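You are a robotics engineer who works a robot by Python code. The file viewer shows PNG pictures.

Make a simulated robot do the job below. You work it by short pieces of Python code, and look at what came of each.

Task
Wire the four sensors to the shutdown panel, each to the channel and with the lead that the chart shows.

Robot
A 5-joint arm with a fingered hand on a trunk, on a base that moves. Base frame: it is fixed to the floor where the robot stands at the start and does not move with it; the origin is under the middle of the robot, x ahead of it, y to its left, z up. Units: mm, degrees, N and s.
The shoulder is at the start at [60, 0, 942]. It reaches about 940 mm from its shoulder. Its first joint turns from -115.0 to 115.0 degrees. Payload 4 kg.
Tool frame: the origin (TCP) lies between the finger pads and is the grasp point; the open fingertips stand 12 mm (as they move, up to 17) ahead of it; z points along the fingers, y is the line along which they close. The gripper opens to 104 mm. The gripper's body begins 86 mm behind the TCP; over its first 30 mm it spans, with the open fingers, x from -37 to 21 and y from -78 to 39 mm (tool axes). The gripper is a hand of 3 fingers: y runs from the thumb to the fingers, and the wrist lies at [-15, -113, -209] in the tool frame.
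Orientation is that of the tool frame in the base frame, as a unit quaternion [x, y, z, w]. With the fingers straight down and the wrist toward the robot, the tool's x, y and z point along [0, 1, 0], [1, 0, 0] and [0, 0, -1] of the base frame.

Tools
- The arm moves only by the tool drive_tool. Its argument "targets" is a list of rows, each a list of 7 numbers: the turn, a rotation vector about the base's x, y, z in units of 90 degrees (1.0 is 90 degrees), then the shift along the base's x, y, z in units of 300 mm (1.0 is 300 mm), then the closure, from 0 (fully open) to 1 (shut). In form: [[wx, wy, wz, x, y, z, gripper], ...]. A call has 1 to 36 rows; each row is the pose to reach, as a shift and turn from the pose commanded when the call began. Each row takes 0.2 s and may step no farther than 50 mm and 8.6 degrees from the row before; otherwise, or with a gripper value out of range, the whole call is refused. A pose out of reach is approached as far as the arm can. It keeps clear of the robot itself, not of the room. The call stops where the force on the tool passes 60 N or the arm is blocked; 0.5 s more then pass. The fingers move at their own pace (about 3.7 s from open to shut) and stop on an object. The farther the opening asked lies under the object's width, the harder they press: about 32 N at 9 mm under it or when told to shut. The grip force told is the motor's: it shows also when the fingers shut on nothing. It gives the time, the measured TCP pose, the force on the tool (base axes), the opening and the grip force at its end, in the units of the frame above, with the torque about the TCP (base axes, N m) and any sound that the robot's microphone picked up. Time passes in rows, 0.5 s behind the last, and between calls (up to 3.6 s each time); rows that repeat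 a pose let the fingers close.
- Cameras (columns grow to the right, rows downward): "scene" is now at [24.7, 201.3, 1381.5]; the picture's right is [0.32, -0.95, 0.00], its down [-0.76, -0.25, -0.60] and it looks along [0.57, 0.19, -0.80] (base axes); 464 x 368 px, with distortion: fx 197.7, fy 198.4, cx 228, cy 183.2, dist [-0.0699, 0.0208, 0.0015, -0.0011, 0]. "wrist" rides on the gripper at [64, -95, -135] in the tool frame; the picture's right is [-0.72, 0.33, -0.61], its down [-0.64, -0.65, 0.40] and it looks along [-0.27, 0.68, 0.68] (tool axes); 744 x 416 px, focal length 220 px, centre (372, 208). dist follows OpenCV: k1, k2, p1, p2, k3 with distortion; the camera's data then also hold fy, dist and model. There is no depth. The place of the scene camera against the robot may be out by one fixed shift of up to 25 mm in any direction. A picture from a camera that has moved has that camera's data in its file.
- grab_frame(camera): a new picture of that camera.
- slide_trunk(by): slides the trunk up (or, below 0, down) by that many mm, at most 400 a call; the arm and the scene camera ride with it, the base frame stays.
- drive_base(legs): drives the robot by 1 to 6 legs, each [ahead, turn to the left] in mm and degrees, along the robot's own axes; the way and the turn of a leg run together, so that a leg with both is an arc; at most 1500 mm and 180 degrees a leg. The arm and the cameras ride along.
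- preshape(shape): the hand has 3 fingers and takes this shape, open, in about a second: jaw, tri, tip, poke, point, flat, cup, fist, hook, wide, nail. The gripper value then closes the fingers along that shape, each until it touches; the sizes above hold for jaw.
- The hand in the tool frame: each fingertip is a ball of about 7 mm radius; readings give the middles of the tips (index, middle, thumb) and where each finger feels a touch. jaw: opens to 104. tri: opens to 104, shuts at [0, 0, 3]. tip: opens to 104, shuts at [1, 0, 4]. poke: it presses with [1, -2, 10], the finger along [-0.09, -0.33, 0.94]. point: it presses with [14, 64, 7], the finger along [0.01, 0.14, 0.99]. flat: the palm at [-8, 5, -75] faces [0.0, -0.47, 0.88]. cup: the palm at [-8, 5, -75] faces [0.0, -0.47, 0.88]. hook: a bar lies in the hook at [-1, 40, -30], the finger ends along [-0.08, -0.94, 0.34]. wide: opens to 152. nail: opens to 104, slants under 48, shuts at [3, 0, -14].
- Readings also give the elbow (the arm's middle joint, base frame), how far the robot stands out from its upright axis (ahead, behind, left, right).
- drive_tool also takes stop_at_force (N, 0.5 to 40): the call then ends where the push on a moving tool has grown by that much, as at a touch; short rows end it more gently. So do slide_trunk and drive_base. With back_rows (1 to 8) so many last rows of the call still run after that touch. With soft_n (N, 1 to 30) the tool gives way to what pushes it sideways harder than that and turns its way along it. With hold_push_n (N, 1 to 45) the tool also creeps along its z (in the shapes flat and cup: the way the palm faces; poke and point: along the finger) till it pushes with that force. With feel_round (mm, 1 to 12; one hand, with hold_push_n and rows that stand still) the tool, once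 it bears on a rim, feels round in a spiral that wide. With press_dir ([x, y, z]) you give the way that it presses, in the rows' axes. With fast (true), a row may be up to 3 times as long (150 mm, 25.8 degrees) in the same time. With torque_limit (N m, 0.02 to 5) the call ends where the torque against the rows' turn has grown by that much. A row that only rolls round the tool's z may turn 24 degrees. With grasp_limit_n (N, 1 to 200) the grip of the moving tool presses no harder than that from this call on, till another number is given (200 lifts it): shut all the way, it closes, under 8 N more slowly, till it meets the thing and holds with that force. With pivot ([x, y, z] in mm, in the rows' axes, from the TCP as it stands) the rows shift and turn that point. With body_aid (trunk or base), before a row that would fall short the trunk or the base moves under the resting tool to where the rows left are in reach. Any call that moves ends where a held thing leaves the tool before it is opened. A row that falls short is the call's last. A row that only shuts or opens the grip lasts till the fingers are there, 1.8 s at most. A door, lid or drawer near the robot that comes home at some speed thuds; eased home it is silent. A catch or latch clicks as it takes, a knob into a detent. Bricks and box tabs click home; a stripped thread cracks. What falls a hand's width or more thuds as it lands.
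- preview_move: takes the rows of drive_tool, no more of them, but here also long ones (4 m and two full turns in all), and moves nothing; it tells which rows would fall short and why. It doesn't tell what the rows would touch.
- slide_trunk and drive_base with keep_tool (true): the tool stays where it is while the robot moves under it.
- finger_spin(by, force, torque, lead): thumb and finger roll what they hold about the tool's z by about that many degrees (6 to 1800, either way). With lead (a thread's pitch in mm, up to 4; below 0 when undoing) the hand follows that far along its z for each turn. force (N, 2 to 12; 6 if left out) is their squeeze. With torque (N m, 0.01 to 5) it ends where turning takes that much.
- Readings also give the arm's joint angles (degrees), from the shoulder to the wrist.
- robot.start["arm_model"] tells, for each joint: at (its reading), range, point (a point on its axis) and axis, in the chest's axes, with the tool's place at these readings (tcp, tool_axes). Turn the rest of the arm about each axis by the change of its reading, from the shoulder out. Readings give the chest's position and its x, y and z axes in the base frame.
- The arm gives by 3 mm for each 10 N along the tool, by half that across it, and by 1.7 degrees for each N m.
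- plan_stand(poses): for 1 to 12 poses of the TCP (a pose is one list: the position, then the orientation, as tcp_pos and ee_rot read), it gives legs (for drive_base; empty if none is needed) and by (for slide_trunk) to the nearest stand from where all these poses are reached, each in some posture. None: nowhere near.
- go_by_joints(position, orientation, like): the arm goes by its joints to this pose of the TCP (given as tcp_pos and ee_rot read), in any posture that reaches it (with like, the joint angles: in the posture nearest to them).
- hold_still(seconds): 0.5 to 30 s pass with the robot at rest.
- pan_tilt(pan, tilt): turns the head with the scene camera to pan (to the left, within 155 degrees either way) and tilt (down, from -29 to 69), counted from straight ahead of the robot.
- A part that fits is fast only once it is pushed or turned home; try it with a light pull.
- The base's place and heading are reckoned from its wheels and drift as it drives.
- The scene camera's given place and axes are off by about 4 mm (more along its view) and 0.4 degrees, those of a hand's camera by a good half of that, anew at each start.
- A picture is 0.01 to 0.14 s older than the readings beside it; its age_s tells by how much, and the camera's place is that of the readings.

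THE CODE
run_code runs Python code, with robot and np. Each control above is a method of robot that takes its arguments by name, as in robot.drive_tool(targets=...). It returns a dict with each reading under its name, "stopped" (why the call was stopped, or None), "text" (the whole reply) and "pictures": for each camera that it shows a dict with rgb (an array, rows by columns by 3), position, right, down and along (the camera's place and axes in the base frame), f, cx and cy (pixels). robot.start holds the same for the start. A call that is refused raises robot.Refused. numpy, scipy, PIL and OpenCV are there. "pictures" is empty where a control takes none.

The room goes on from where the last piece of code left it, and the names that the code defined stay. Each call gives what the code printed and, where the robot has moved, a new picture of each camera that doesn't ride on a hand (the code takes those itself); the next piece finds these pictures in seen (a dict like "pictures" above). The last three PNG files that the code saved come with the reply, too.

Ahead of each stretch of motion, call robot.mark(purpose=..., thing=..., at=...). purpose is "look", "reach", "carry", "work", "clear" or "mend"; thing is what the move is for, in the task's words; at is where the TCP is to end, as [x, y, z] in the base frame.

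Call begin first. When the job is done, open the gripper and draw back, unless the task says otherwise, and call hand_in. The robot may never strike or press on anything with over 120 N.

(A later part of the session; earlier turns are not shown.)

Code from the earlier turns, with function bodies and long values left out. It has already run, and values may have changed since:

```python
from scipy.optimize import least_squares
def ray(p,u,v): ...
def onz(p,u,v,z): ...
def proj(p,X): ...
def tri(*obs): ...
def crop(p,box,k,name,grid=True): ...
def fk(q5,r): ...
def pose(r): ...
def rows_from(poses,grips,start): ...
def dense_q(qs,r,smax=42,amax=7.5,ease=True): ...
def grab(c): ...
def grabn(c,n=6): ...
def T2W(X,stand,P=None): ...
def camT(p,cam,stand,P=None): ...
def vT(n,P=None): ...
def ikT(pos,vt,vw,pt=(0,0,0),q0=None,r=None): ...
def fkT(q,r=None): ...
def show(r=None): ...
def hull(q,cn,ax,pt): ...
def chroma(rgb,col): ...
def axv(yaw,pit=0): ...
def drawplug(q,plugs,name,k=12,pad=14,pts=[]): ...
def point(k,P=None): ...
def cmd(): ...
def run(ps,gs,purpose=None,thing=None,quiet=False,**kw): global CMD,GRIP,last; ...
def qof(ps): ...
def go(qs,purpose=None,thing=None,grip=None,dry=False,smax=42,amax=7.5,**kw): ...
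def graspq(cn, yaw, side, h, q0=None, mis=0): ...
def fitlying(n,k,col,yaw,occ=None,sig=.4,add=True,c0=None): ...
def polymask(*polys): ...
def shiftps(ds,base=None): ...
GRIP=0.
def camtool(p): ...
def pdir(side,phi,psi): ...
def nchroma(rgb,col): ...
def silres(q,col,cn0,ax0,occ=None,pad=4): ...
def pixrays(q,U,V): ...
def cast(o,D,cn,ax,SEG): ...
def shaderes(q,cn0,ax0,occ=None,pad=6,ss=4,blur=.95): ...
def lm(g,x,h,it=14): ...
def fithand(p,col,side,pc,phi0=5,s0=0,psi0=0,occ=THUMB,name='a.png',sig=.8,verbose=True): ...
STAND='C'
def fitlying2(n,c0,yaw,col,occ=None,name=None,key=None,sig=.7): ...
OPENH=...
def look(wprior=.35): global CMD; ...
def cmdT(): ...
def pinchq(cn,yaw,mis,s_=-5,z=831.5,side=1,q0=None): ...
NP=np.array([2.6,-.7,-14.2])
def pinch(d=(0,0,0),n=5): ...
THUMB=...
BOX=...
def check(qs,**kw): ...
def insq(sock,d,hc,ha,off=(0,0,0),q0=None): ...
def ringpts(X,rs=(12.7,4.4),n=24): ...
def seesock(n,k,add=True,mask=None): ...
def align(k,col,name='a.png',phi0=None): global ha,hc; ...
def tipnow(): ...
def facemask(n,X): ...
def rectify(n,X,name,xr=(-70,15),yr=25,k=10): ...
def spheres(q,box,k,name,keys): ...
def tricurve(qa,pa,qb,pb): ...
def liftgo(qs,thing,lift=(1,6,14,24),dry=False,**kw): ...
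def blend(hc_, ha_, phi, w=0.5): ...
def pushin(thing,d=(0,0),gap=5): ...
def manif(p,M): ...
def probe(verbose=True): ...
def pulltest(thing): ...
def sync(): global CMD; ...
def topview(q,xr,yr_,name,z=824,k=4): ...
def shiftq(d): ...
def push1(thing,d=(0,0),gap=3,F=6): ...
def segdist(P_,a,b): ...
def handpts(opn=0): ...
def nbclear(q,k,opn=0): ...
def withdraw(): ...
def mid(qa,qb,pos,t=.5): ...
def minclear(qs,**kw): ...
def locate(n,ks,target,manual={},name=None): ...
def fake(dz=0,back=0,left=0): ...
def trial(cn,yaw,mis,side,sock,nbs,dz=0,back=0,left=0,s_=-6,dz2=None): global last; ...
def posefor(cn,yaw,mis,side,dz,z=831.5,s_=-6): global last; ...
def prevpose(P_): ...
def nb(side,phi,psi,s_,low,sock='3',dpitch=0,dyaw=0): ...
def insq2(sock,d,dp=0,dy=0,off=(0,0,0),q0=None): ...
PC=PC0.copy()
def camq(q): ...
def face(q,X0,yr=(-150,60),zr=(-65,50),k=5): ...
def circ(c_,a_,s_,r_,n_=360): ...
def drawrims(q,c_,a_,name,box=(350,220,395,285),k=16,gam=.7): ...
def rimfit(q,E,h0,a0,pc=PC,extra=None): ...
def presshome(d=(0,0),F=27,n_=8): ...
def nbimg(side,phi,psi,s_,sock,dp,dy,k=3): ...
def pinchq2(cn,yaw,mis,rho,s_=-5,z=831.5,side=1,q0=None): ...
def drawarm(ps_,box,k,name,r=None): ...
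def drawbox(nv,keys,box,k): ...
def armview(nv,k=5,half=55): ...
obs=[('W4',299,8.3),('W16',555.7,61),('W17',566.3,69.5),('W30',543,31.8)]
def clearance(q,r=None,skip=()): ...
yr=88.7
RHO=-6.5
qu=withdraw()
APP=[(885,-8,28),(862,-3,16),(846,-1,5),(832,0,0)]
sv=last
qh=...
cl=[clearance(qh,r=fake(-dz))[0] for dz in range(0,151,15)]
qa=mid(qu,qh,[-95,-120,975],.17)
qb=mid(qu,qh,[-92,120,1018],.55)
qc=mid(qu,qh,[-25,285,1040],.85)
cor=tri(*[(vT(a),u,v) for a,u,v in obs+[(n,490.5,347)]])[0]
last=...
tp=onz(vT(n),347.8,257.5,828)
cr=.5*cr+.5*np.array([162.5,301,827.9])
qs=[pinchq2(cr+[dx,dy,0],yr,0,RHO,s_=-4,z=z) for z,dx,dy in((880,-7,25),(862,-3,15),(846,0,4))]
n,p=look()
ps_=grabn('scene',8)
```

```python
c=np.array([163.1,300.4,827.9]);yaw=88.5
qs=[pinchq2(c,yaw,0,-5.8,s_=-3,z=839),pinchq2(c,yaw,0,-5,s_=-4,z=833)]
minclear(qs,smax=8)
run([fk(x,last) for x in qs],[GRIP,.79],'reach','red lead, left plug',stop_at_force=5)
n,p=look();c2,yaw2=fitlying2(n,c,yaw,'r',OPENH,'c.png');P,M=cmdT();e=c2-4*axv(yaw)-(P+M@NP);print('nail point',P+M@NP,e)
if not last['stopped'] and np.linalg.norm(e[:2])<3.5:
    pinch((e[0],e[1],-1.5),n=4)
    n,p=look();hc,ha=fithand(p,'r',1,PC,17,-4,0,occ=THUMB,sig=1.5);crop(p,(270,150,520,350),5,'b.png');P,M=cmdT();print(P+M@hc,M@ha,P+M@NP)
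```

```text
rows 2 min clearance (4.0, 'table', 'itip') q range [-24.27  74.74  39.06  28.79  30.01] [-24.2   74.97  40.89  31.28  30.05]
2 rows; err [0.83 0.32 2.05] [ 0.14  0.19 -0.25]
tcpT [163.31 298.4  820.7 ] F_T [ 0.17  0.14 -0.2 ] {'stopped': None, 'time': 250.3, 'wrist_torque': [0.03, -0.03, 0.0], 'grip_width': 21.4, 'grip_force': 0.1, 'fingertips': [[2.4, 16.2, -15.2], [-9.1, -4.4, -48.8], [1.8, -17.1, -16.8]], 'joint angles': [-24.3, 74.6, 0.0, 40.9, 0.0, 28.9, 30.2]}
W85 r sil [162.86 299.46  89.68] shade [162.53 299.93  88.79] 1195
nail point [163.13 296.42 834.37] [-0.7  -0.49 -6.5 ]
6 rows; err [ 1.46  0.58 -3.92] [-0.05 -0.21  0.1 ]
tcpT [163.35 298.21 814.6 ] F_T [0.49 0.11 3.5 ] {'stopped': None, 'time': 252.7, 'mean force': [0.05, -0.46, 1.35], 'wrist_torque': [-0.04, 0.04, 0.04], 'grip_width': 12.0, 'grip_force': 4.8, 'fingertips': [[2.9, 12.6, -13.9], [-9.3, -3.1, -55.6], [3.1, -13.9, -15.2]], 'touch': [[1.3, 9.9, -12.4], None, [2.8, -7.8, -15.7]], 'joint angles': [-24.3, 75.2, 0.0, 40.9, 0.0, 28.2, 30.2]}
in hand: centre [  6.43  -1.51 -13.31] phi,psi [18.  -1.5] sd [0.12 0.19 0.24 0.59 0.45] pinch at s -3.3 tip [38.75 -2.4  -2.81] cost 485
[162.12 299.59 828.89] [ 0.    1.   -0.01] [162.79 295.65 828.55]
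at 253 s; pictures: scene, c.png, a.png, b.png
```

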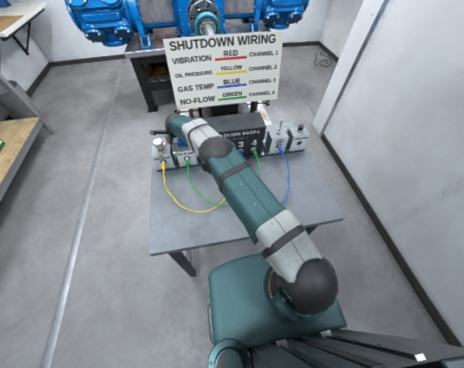

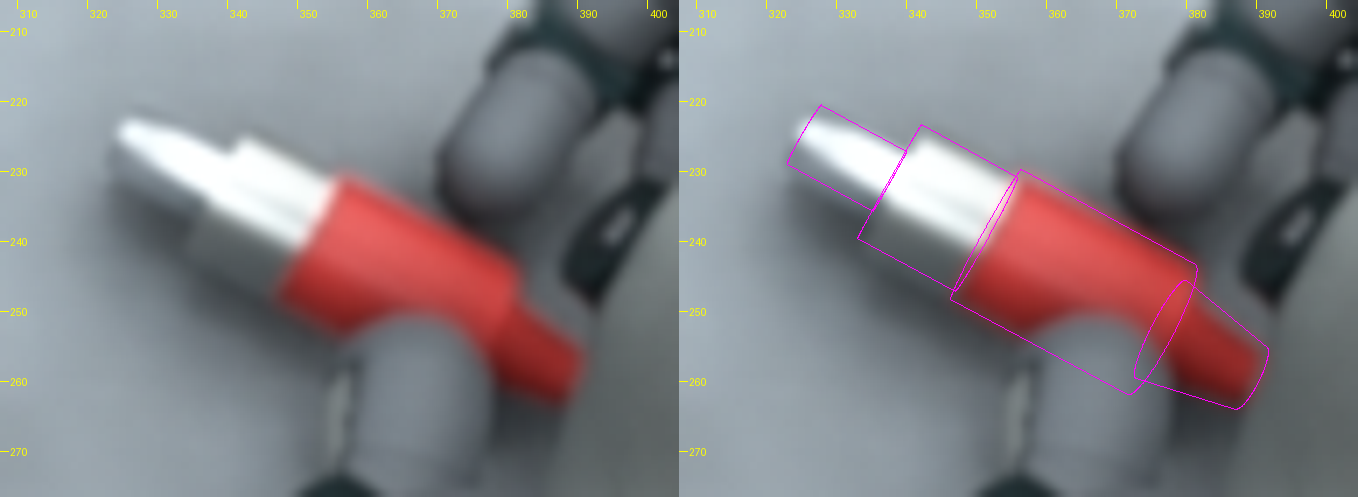

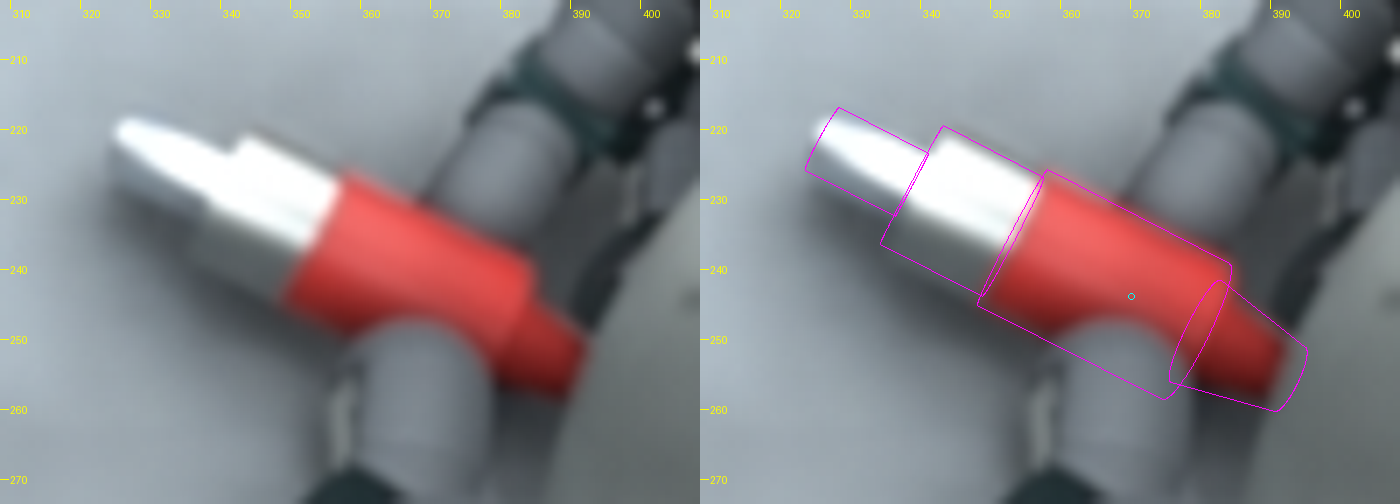

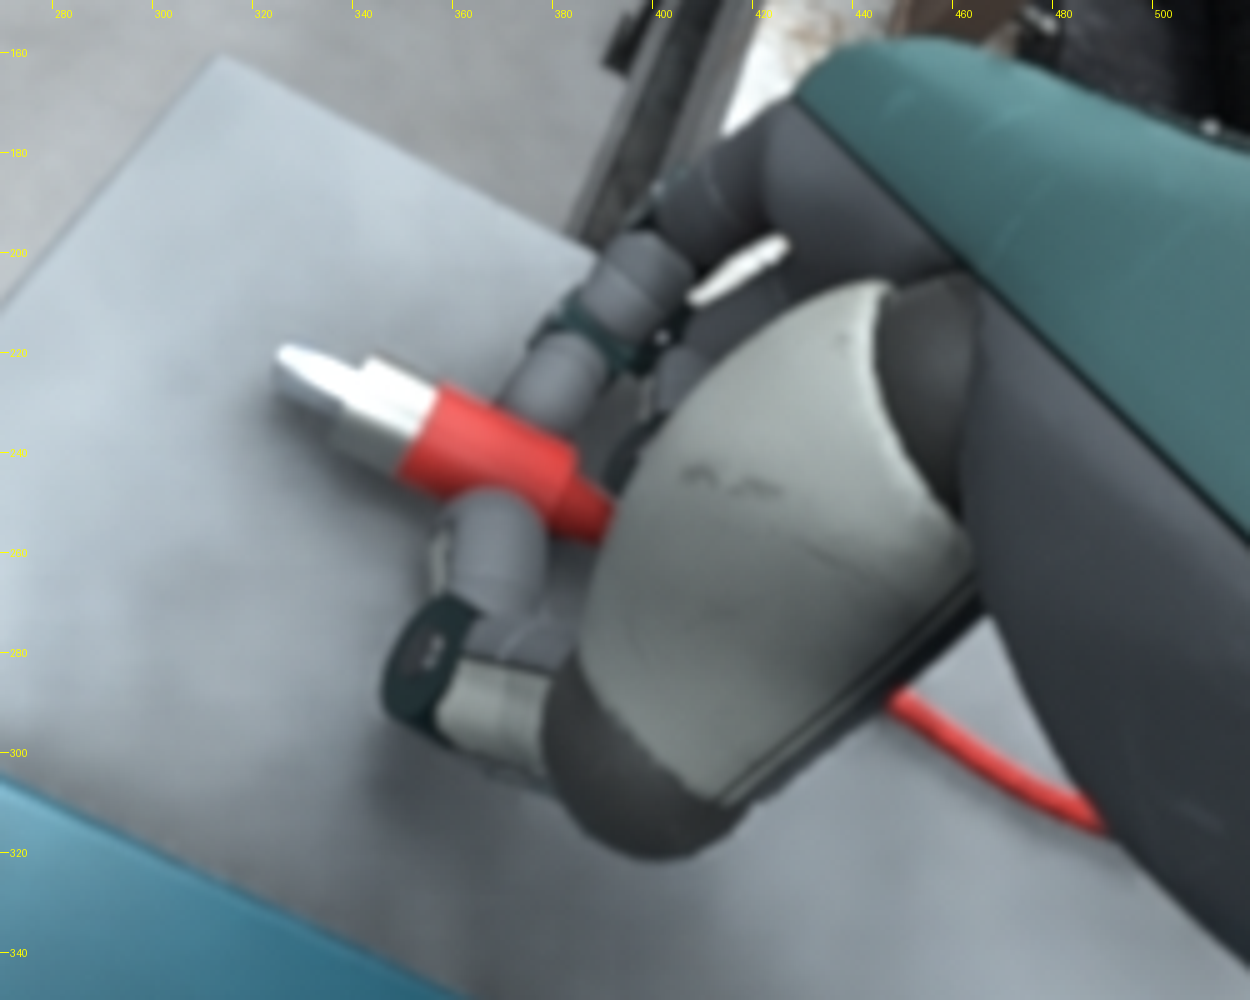

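```python
hc,ha=fithand(p,'r',1,PC,18,-3.5,-1,occ=THUMB,name=None)
sync();P,M=cmdT();p0=P+M@PC;d0=M@ha;print(p0,d0)
def wq(pos,yw,pt_,q0):return ikT(pos,ha,axv(yw,pt_),pt=PC,q0=q0)
q=qof(cmd());first=[]
for d_,pit in(((0,0,1.5),0),((0,1,7),0),((-1,3,15),0),((-3,10,28),1),((-6,22,45),3)):
    qn=q.copy();first.append(None)
    Mq=M[:,1];first[-1]=ikT(p0+d_,[0,1,0],Mq,pt=PC,q0=q);q=first[-1]
way=[]
for pos,pit in(([150,350,935],10),([143,402,1080],32),([140,442,1210],54),([139,436,1280],64),([138,410,1330],71)):
    q=wq(pos,89,pit,q);way.append(q)
slow=[q]
for pos,pit in(([137,368,1378],77),([136,345,1403],81),([135,333,1428],83)):
    q=wq(pos,89,pit,q);slow.append(q)
qq=first+list(dense_q([first[-1]]+way,last,38,7.5,ease=False))+list(dense_q(slow[:2],last,20,7.5,ease=False))+list(dense_q(slow[1:],last,9,7.5,ease=False))
for x in qq:
    P_,M_=fkT(x);print(np.round(x),np.round(P_+M_@PC),clearance(x,skip=('table',))[:2])
ps=[fk(x,last) for x in qq];print(len(ps),robot.preview_move(targets=rows_from(ps,[1.]*len(ps),cmd()))['text'][:200])
```

```text
in hand: centre [  6.2   -1.14 -12.88] phi,psi [18.34 -1.26] sd [0.11 0.18 0.21 0.53 0.41] pinch at s -3.2 tip [38.47 -1.89 -2.19] cost 486
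edges [-2.96875, 2.84375] centre -0.0625 cmd-measured (T) [array([-1.98,  0.09, -1.98]), array([-1.33,  0.37, -2.74]), array([-1.59, -0.27, -1.3 ])]
[162.18 297.15 826.38] [ 0.    1.   -0.02]
[-24.  75.  41.  28.  30.] [162. 297. 828.] [(6.2, 'nfbox', 'wr0_8'), (9.5, 'cyl', 'cam')]
[-24.  75.  41.  29.  30.] [162. 298. 833.] [(7.9, 'nfbox', 'wr0_8'), (10.7, 'cyl', 'cam')]
[-24.  74.  42.  29.  30.] [161. 300. 841.] [(11.7, 'nfbox', 'wr0_8'), (13.3, 'cyl', 'cam')]
[-25.  72.  42.  30.  31.] [159. 307. 854.] [(12.2, 'chart0', 'wr0_4'), (18.3, 'nfbox', 'wr1_8')]
[-26.  71.  42.  31.  32.] [156. 319. 871.] [(16.6, 'chart0', 'wr0_4'), (23.1, 'cyl', 'wr1_9')]
[-27.  65.  53.  19.  34.] [154. 334. 896.] [(13.6, 'cyl', 'wr2_9'), (27.8, 'chart0', 'wr1_4')]
[-28.  60.  60.  10.  37.] [150. 347. 927.] [(16.6, 'cyl', 'wr2_9'), (38.1, 'chart0', 'wr2_4')]
[-28.  57.  63.   5.  40.] [151. 360. 961.] [(32.9, 'cyl', 'wr2_8'), (47.0, 'chart0', 'wr2_4')]
[-29.  54.  66.  -0.  43.] [151. 372. 995.] [(53.1, 'cyl', 'wr2_8'), (56.3, 'chart0', 'wr2_4')]
[-30.  52.  67.  -5.  46.] [ 149.  383. 1028.] [(67.9, 'chart0', 'wr2_5'), (69.6, 'chart1', 'wr2_4')]
[-31.  50.  69.  -8.  50.] [ 145.  395. 1062.] [(80.0, 'chart1', 'wr2_4'), (83.6, 'chart0', 'wr2_5')]
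[-32.  48.  69. -10.  56.] [ 142.  408. 1094.] [(94.3, 'chart1', 'wr2_4'), (96.9, 'chart2', 'wr2_4')]
[-33.  48.  67. -11.  60.] [ 141.  422. 1127.] [(106.7, 'chart2', 'wr2_4'), (109.8, 'chart1', 'wr2_5')]
[-33.  47.  65. -12.  65.] [ 140.  434. 1160.] [(118.0, 'chart2', 'wr2_4'), (120.9, 'chart3', 'wr2_4')]
[-34.  46.  63. -12.  70.] [ 140.  441. 1195.] [(126.8, 'chart3', 'wr2_4'), (129.9, 'chart2', 'wr2_4')]
[-34.  45.  61. -13.  74.] [ 140.  441. 1230.] [(130.7, 'chart4', 'palm00'), (131.6, 'chart3', 'wr2_4')]
[-34.  44.  60. -13.  78.] [ 140.  438. 1265.] [(130.2, 'chart5', 'palm00'), (131.1, 'chart4', 'palm00')]
[-33.  42.  60. -14.  82.] [ 138.  429. 1300.] [(123.5, 'chart5', 'palm00'), (131.2, 'chart4', 'palm00')]
[-32.  40.  61. -15.  86.] [ 138.  410. 1330.] [(112.6, 'chart5', 'palm00'), (127.9, 'chart4', 'palm00')]
[-32.  39.  62. -15.  87.] [ 138.  400. 1342.] [(107.6, 'chart5', 'palm00'), (126.3, 'chart4', 'palm00')]
[-31.  37.  62. -16.  88.] [ 138.  389. 1354.] [(104.2, 'chart5', 'palm00'), (126.1, 'chart4', 'palm00')]
[-30.  36.  63. -16.  89.] [ 138.  379. 1366.] [(102.3, 'chart5', 'palm00'), (127.3, 'chart4', 'palm00')]
[-30.  35.  64. -16.  91.] [ 137.  368. 1378.] [(102.0, 'chart5', 'palm00'), (129.8, 'chart4', 'palm00')]
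[-29.  34.  64. -17.  92.] [ 137.  361. 1384.] [(101.4, 'chart5', 'palm00'), (130.4, 'chart4', 'palm00')]
[-29.  34.  65. -17.  93.] [ 137.  355. 1390.] [(102.0, 'chart5', 'palm00'), (132.1, 'chart4', 'palm00')]
[-29.  33.  65. -17.  93.] [ 136.  350. 1397.] [(103.6, 'chart5', 'palm00'), (134.9, 'chart4', 'palm00')]
[-28.  33.  65. -17.  94.] [ 136.  344. 1404.] [(106.3, 'chart5', 'palm00'), (138.5, 'chart4', 'palm00')]
[-28.  32.  65. -17.  95.] [ 136.  340. 1412.] [(110.2, 'chart5', 'palm00'), (143.3, 'chart4', 'palm00')]
[-28.  32.  64. -16.  95.] [ 135.  336. 1420.] [(115.3, 'chart5', 'palm00'), (149.1, 'chart4', 'palm00')]
[-28.  32.  63. -16.  96.] [ 135.  333. 1428.] [(121.2, 'chart5', 'palm00'), (155.6, 'chart4', 'palm00')]
30 every row is in reach
fingertips at the last pose, as now bent (base frame): [[1072.0, -79.0, 1428.0], [1052.0, -44.0, 1407.0], [1087.0, -58.0, 1427.0]]
at 253 s; pictures: scene
```

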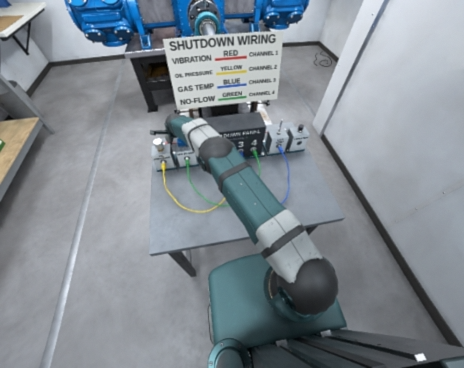

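```python
way[0]=wq([150,350,935],89,4,way[0])
qq=first+list(dense_q([first[-1]]+way,last,33,7.5,ease=False))+list(dense_q(slow[:2],last,20,7.5,ease=False))+list(dense_q(slow[1:],last,9,7.5,ease=False))
cl=[clearance(x,skip=('table',))[0] for x in qq];print(len(qq),cl[:10])
if min(cl)[0]>5:
    run([fk(x,last) for x in qq],1.0,'carry','red lead, out from behind the panel',grasp_limit_n=20)
    n,p=look();crop(p,(0,0,744,416),2,'b.png');ps_=grabn('scene',3);crop(ps_,(60,0,300,200),5,'a.png')
```

```text
32 [(6.2, 'nfbox', 'wr0_8'), (7.9, 'nfbox', 'wr0_8'), (11.7, 'nfbox', 'wr0_8'), (12.2, 'chart0', 'wr0_4'), (16.6, 'chart0', 'wr0_4'), (23.8, 'chart0', 'wr1_5'), (35.6, 'chart0', 'wr2_5'), (46.3, 'chart0', 'wr2_5'), (55.3, 'chart0', 'wr2_5'), (64.1, 'chart0', 'wr2_5')]
32 rows; err [0.64 1.34 0.69] [ 0.06 -0.02  0.17]
tcpT [ 142.55  346.34 1428.6 ] F_T [ 0.62  0.44 -0.5 ] {'stopped': None, 'time': 259.7, 'wrist_torque': [0.01, -0.01, -0.02], 'grip_width': 9.2, 'grip_force': 9.3, 'fingertips': [[3.1, 11.0, -13.8], [-9.4, -1.9, -58.1], [2.5, -13.8, -14.7]], 'touch': [[3.7, 7.2, -14.3], None, [2.4, -8.6, -15.5]], 'joint angles': [-27.8, 31.6, 0.0, 63.5, 0.0, -16.0, 96.0]}
at 260 s; pictures: scene, b.png, a.png
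```

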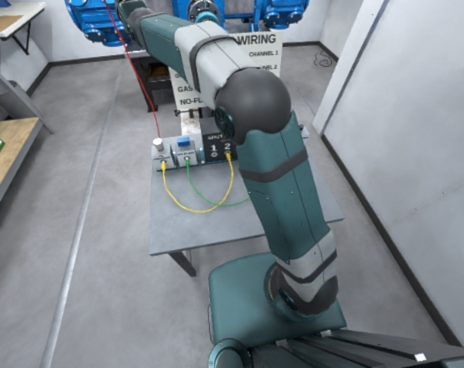

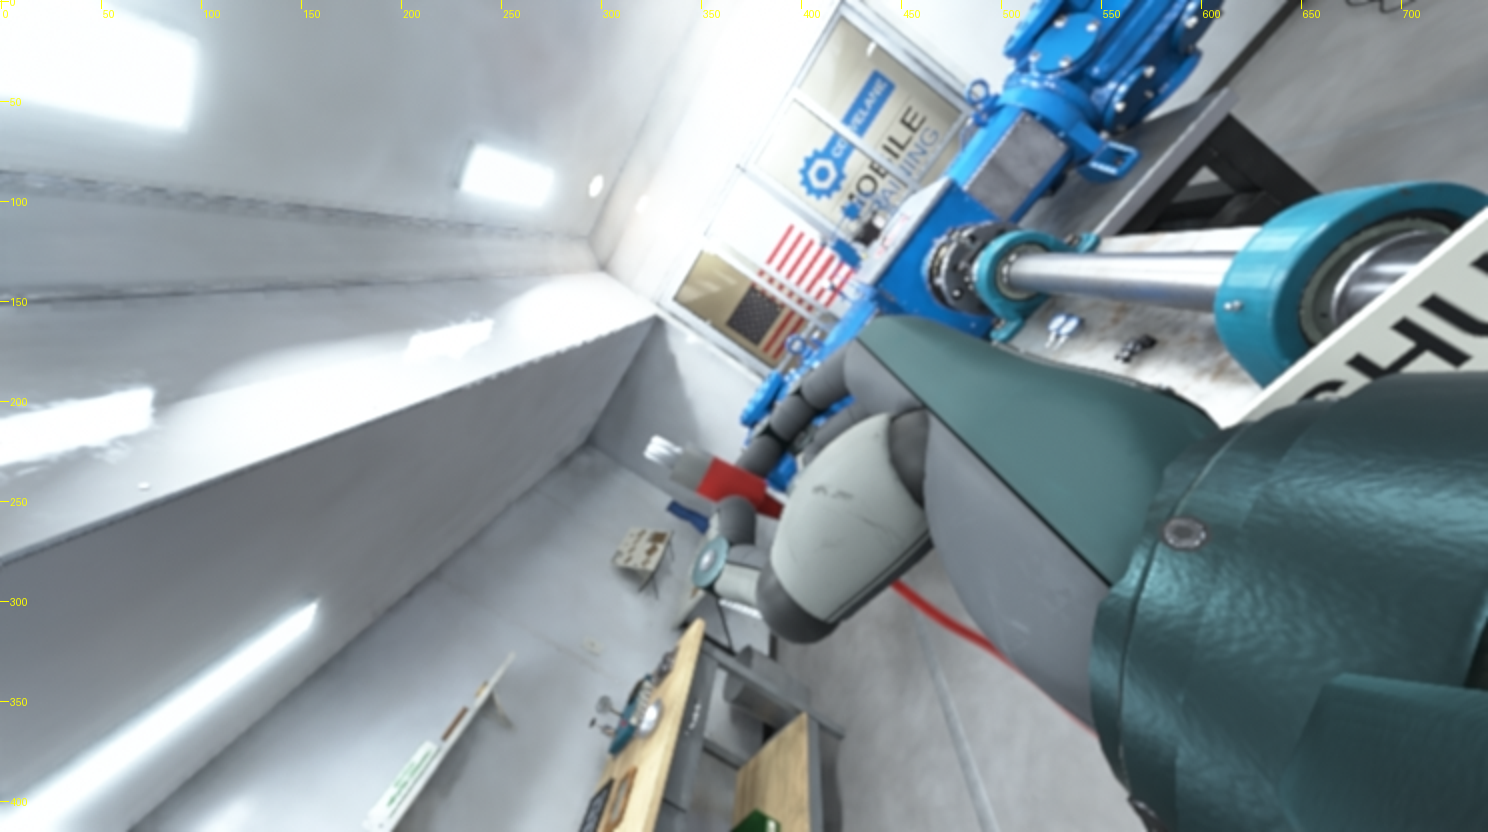

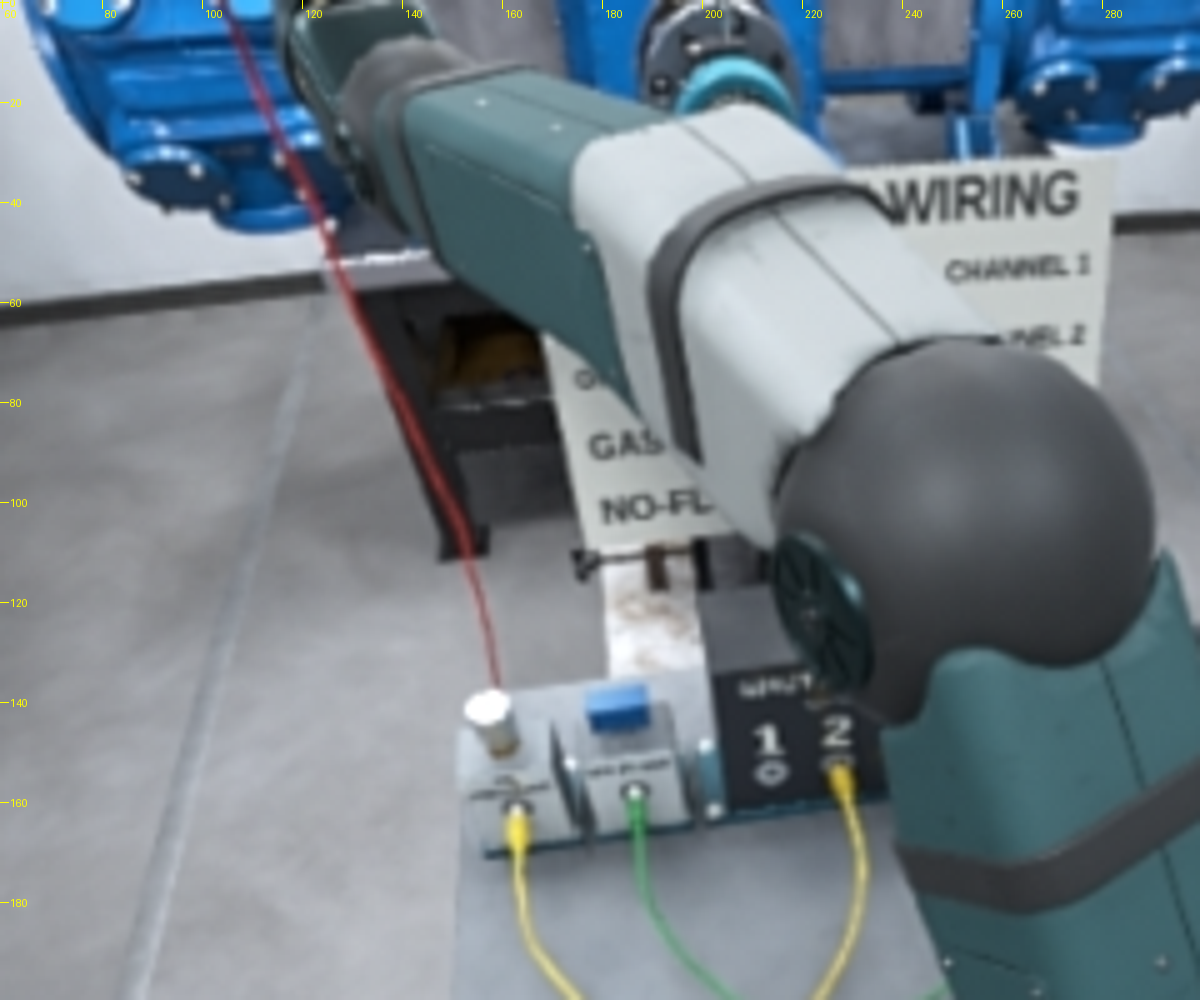

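```python
robot.mark(purpose='carry',thing='red lead, over the sensors',at=[round(float(x),1) for x in pose(last)[0]+[0,0,200]])
last=robot.slide_trunk(by=200);CMD=None;show();print(last['chest position'])
n,p=look();h_,a_=fithand(p,'r',1,PC,18,-3.5,-1,occ=THUMB,name='b.png');ps_=grabn('scene',3);crop(ps_,(100,60,260,200),7,'a.png')
P,M=cmdT();print(P+M@PC,camT(ps_,'scene',STAND)['position'])
```

```text
tcpT [ 141.69  345.13 1627.5 ] F_T [ 0.35  0.28 -0.3 ] {'stopped': None, 'time': 263.0, 'wrist_torque': [0.02, -0.01, -0.03], 'grip_width': 9.2, 'grip_force': 8.8, 'fingertips': [[3.1, 11.0, -13.8], [-9.4, -1.9, -58.1], [2.5, -13.8, -14.7]], 'touch': [[2.9, 7.4, -14.1], None, [2.7, -7.9, -15.1]], 'joint angles': [-27.8, 31.7, 0.0, 63.5, 0.0, -16.0, 96.0]}
[891.9, 743.8, 1290.8]
in hand: centre [  8.02  -1.86 -12.89] phi,psi [13.21 -7.17] sd [0.11 0.17 0.23 0.31 0.25] pinch at s -5.1 tip [40.86 -6.1  -5.18] cost 1530
[ 135.04  333.13 1627.35] [-590.55  131.93 1712.27]
at 267 s; pictures: scene, b.png, a.png
```

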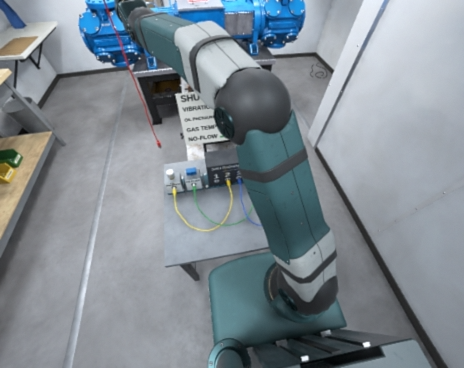

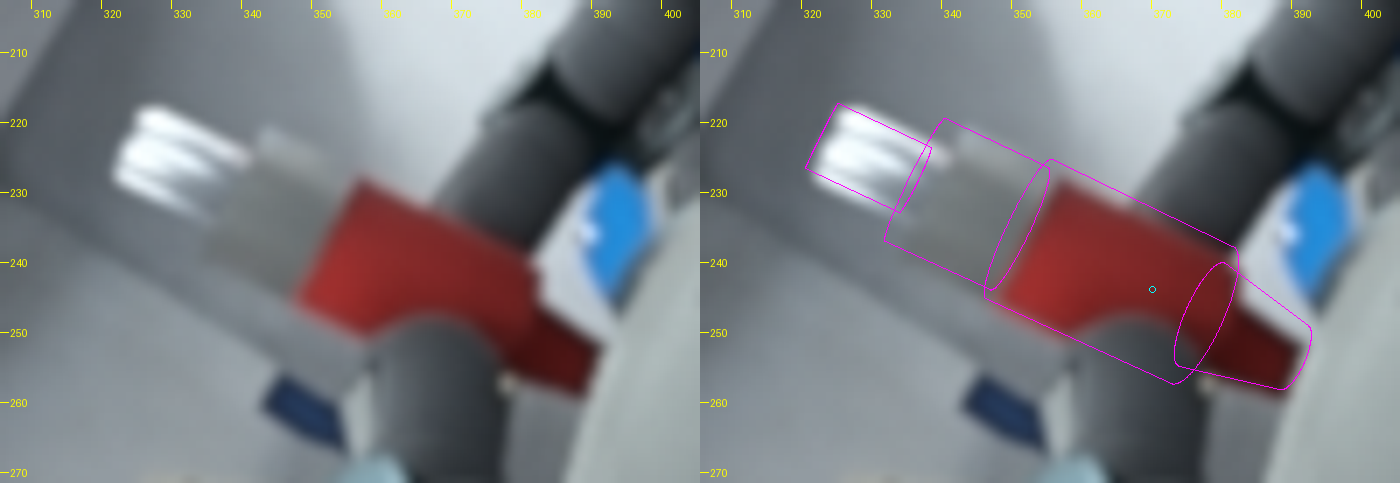

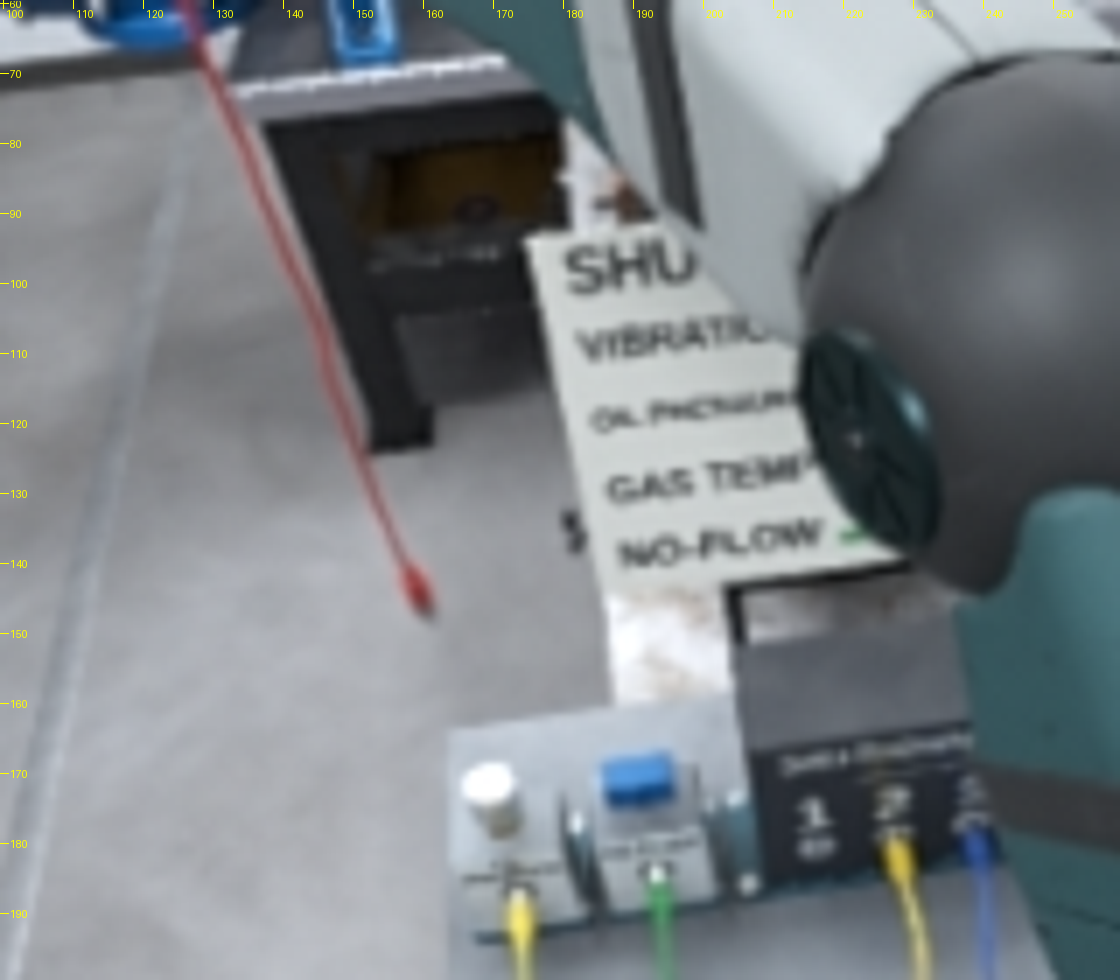

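```python
cq=camT(ps_,'scene',STAND);o_,d_=ray(cq,159,143.5);print('hanging plug',[np.round(o_+d_*(x-o_[0])/d_[0]) for x in(125,135,145)])
print('loops',[np.round(onz(cq,*uv,823)) for uv in((205,231),(215,227),(225,224),(240,221),(255,225))])
def eq(pos,e,j5,q0):
    def f(x):
        q=np.array([x[0],x[1],x[2],90-e-x[1]-x[2],j5]);P_,M_=fkT(q);return P_+M_@PC-pos
    x=least_squares(f,q0[:3]).x;return np.array([x[0],x[1],x[2],90-e-x[1]-x[2],j5])
sync();q=qof(cmd());way=[]
for pos,e,j5 in(([20,275,1628],-8,96),([-90,212,1590],-40,96),([-185,150,1515],-68,97),([-233,110,1440],-80,98)):
    q=eq(np.array(pos,float),e,j5,q);way.append(q)
qq=dense_q([qof(cmd())]+way,last,30,6)
for x in qq:
    P_,M_=fkT(x);print(np.round(x),np.round(P_+M_@PC),M_@ha)
lay=[]
for pos,e,j5 in(([-246,74,1393],-82,99),([-271,16,1368],-86,96),([-290,-64,1308],-90,86),([-278,-153,1223],-88,70),([-225,-238,1126],-84,60),([-142,-294,1018],-78,62)):
    q=eq(np.array(pos,float),e,j5,q);lay.append(q);print(np.round(q),fkT(q)[1]@ha)
qe=insq2('VIB',25,q0=q);print(qe)
allq=list(qq[::2])+[qq[-1]]+list(dense_q([way[-1]]+lay+[qe],last,45))
print(len(allq),robot.preview_move(targets=rows_from([fk(x,last) for x in allq],[1.]*len(allq),cmd()))['text'][:300])
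```

```text
hanging plug [array([ 125.,  330., 1055.]), array([ 135.,  333., 1045.]), array([ 145.,  336., 1036.])]
loops [array([-246.,  179.,  823.]), array([-235.,  130.,  823.]), array([-228.,   80.,  823.]), array([-227.,    7.,  823.]), array([-260.,  -59.,  823.])]
edges [-2.96875, 2.96875] centre 0.0 cmd-measured (T) [array([0.94, 0.8 , 0.64]), array([0.55, 0.19, 1.05]), array([ 0.28, -0.23,  1.2 ])]
[-28.  28.  67. -14.  96.] [ 123.  327. 1632.] [0.03 0.13 0.99]
[-28.  22.  74. -11.  96.] [  97.  315. 1632.] [0.09 0.16 0.98]
[-28.  16.  80.  -7.  96.] [  72.  302. 1628.] [0.16 0.19 0.97]
[-28.  11.  85.  -3.  96.] [  48.  289. 1623.] [0.22 0.22 0.95]
[-28.   6.  88.   3.  96.] [  23.  276. 1626.] [0.28 0.25 0.93]
[-27.   2.  88.  12.  96.] [  -0.  264. 1634.] [0.35 0.28 0.89]
[-27.  -0.  89.  20.  96.] [ -20.  253. 1630.] [0.43 0.32 0.84]
[-27.  -3.  89.  28.  96.] [ -37.  243. 1622.] [0.5  0.35 0.79]
[-27.  -4.  89.  35.  96.] [ -55.  233. 1611.] [0.57 0.38 0.72]
[-27.  -6.  89.  42.  96.] [ -73.  222. 1600.] [0.64 0.41 0.65]
[-26.  -7.  89.  49.  96.] [ -93.  210. 1588.] [0.7  0.43 0.57]
[-26.  -9.  90.  55.  96.] [-112.  199. 1574.] [0.75 0.45 0.49]
[-26.  -9.  91.  61.  96.] [-130.  187. 1559.] [0.79 0.46 0.4 ]
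[-25. -10.  92.  67.  96.] [-148.  176. 1544.] [0.83 0.47 0.31]
[-25. -11.  93.  72.  97.] [-167.  163. 1529.] [0.86 0.46 0.22]
[-24. -13.  95.  76.  97.] [-186.  149. 1514.] [0.88 0.45 0.14]
[-23. -14.  99.  78.  97.] [-201.  136. 1494.] [0.9  0.44 0.07]
[-22. -15. 102.  78.  98.] [-215.  125. 1472.] [0.91 0.42 0.01]
[-22. -16. 106.  79.  98.] [-228.  114. 1449.] [ 0.91  0.4  -0.04]
[-21. -17. 108.  79.  98.] [-233.  110. 1440.] [ 0.92  0.39 -0.07]
[-16. -20. 118.  74.  99.] [ 0.95  0.29 -0.1 ]
[ -6. -24. 124.  76.  96.] [ 0.97  0.17 -0.17]
[ 11. -22. 132.  70.  86.] [ 0.97  0.05 -0.24]
[ 28.  -9. 136.  51.  70.] [ 0.98  0.04 -0.21]
[ 35.  15. 128.  31.  60.] [ 0.98  0.08 -0.16]
[ 34.  39. 113.  16.  62.] [ 1.    0.05 -0.08]
[30.4  64.52 92.05  7.04 68.75]
31 would fall short: row 13, 14, 15, 16, 17, 18, 19, 20, 21 (row 13: joint 2 at its end (1 is at the shoulder); short by 41.0 mm and 4.0 degrees; another posture of the arm reaches the last pose; with body_aid the robot looks for a place from which the rows are in reach)
fingertips at the last pose, as
at 272 s; pictures: scene
```

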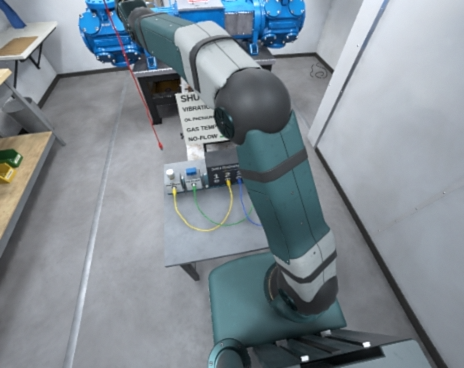

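```python
q=qof(cmd());way=[]
for pos,e,j5 in(([25,278,1630],-14,96),([-85,212,1598],-48,96),([-178,152,1520],-77,97),([-226,117,1432],-90,98)):
    q=eq(np.array(pos,float),e,j5,q);way.append(q)
qq=dense_q([qof(cmd())]+way,last,28,6)
print([np.round(fkT(x)[0]+fkT(x)[1]@PC).tolist() for x in qq],qq.min(0),qq.max(0))
lay=[]
for pos,e,j5 in(([-238,76,1385],-97,99),([-263,16,1360],-104,96),([-282,-64,1302],-104,86),([-270,-153,1220],-94,70),([-220,-238,1124],-85,60),([-140,-294,1018],-78,62)):
    q=eq(np.array(pos,float),e,j5,q);lay.append(q);print(np.round(q),fkT(q)[1]@ha)
allq=list(qq[::3])+[qq[-1]]+list(dense_q([way[-1]]+lay+[qe],last,45))
pv=robot.preview_move(targets=rows_from([fk(x,last) for x in allq],[1.]*len(allq),cmd()));print(len(allq),pv['text'][:200])
if 'would fall short' not in pv:
    run([fk(x,last) for x in qq],1.0,'carry','red lead, to the front of the table',grasp_limit_n=20)
    ps_=grab('scene');crop(ps_,(0,0,464,368),3,'a.png');n,p=look();crop(p,(0,0,744,416),2,'b.png')
```

```text
[[124.0, 328.0, 1633.0], [100.0, 316.0, 1637.0], [76.0, 304.0, 1636.0], [53.0, 292.0, 1633.0], [30.0, 280.0, 1630.0], [11.0, 270.0, 1629.0], [-7.0, 260.0, 1625.0], [-25.0, 249.0, 1620.0], [-43.0, 238.0, 1615.0], [-62.0, 226.0, 1608.0], [-82.0, 214.0, 1599.0], [-101.0, 202.0, 1588.0], [-119.0, 191.0, 1573.0], [-137.0, 180.0, 1558.0], [-155.0, 169.0, 1543.0], [-172.0, 157.0, 1527.0], [-185.0, 145.0, 1507.0], [-196.0, 137.0, 1485.0], [-208.0, 128.0, 1463.0], [-221.0, 120.0, 1441.0], [-226.0, 117.0, 1432.0]] [-27.77  -8.88  66.39 -12.95  95.93] [-21.87  28.33 101.    87.88  98.  ]
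[-16.  -9. 108.  87.  99.] [ 0.89  0.28 -0.35]
[ -6. -10. 114.  90.  96.] [ 0.87  0.16 -0.46]
[ 11. -10. 124.  80.  86.] [ 0.89  0.07 -0.46]
[ 27.  -3. 131.  56.  70.] [ 0.95  0.06 -0.29]
[ 34.  16. 127.  32.  60.] [ 0.98  0.09 -0.17]
[ 34.  39. 113.  16.  62.] [ 1.    0.05 -0.08]
27 every row is in reach
fingertips at the last pose, as now bent (base frame): [[489.0, 264.0, 873.0], [487.0, 290.0, 913.0], [509.0, 259.0, 887.0]]
21 rows; err [-1.6   0.46 -1.  ] [ 0.02  0.06 -0.24]
tcpT [-232.08  124.26 1419.8 ] F_T [-0.86 -0.29 -0.6 ] {'stopped': None, 'time': 276.2, 'wrist_torque': [0.01, -0.01, -0.04], 'grip_width': 8.7, 'grip_force': 9.1, 'fingertips': [[3.1, 11.0, -13.8], [-8.9, -2.2, -59.0], [2.5, -13.8, -14.7]], 'touch': [[3.0, 6.2, -13.8], None, [3.2, -7.8, -15.6]], 'joint angles': [-21.9, -8.8, 0.0, 100.8, 0.0, 88.0, 98.2]}
at 277 s; pictures: scene, a.png, b.png
```

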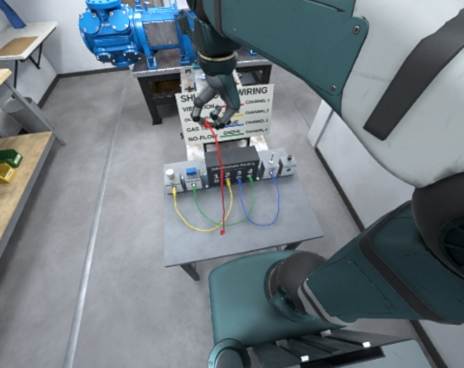

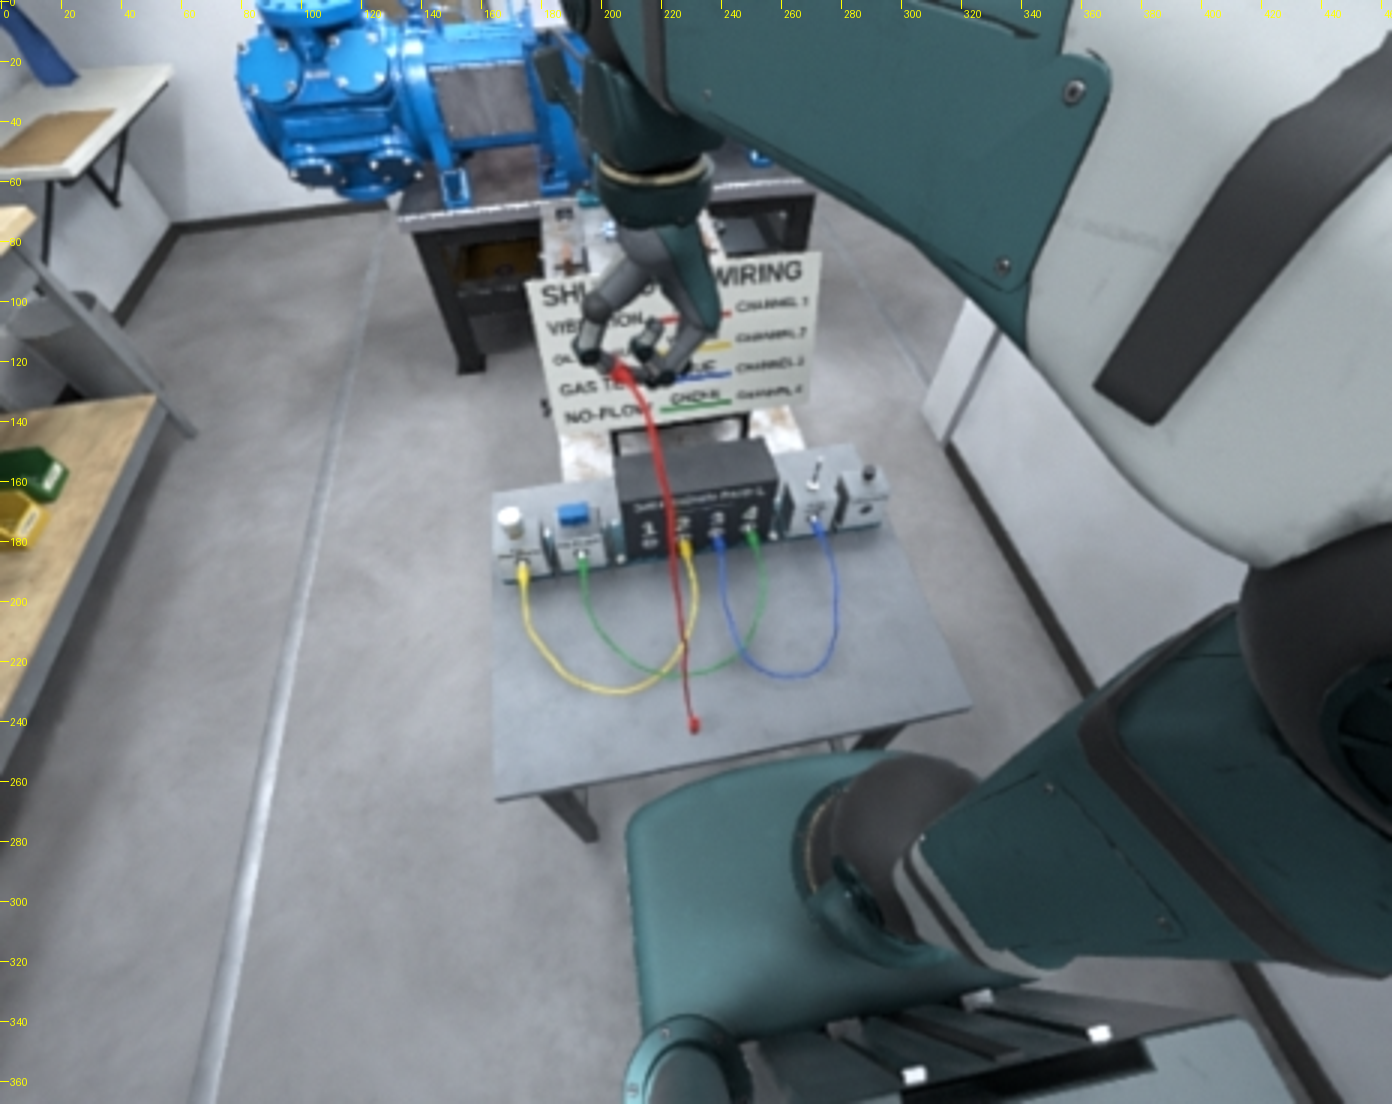

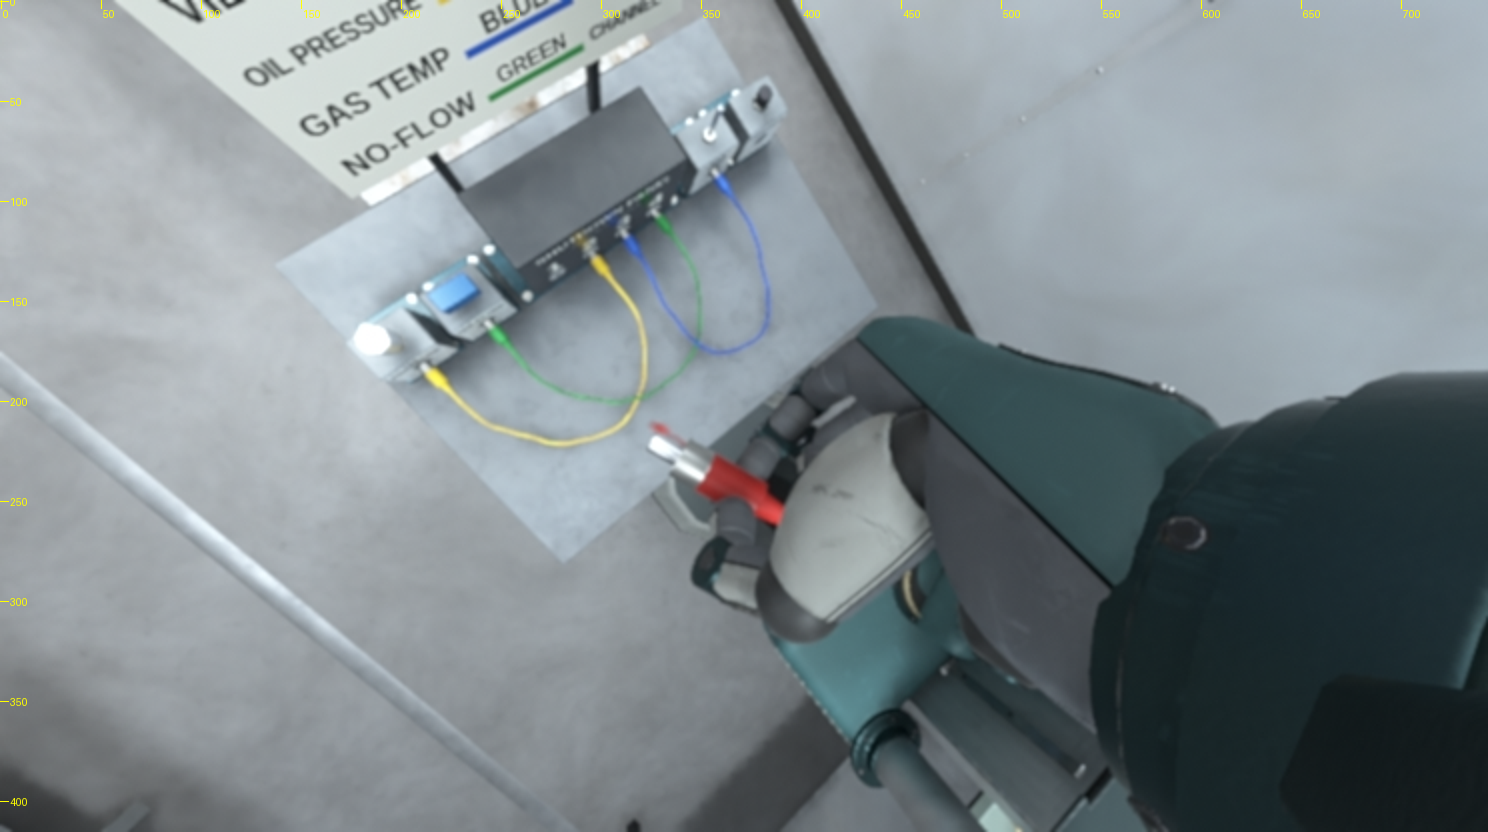

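```python
ps_=grab('scene');crop(ps_,(190,200,270,270),8,'c.png')
q0_=eq(np.array([-227,112,1402.]),-92,98,qof(cmd()))
qq=dense_q([qof(cmd()),q0_]+lay[:3],last,24,6)
run([fk(x,last) for x in qq],1.0,'carry','red lead to the vibration sensor',grasp_limit_n=20)
ps_=grabn('scene',2);n,p=look();crop(p,(100,0,600,416),3,'b.png');topview(camT(ps_,'scene',STAND),(-380,0),(-380,380),'a.png',k=2)
```

```text
12 rows; err [-0.27 -3.4   1.09] [ 0.14 -0.24 -0.12]
tcpT [-286.72  -58.59 1292.5 ] F_T [ 0.9  0.1 -0.2] {'stopped': None, 'time': 283.7, 'wrist_torque': [-0.02, 0.02, 0.01], 'grip_width': 9.2, 'grip_force': 8.8, 'fingertips': [[4.0, 10.9, -14.8], [-8.9, -2.2, -59.0], [2.5, -13.8, -14.7]], 'touch': [[3.4, 6.7, -13.5], None, [2.1, -7.4, -15.1]], 'joint angles': [11.8, -10.3, 0.0, 123.9, 0.0, 80.3, 85.3]}
at 284 s; pictures: scene, c.png, b.png, a.png
```

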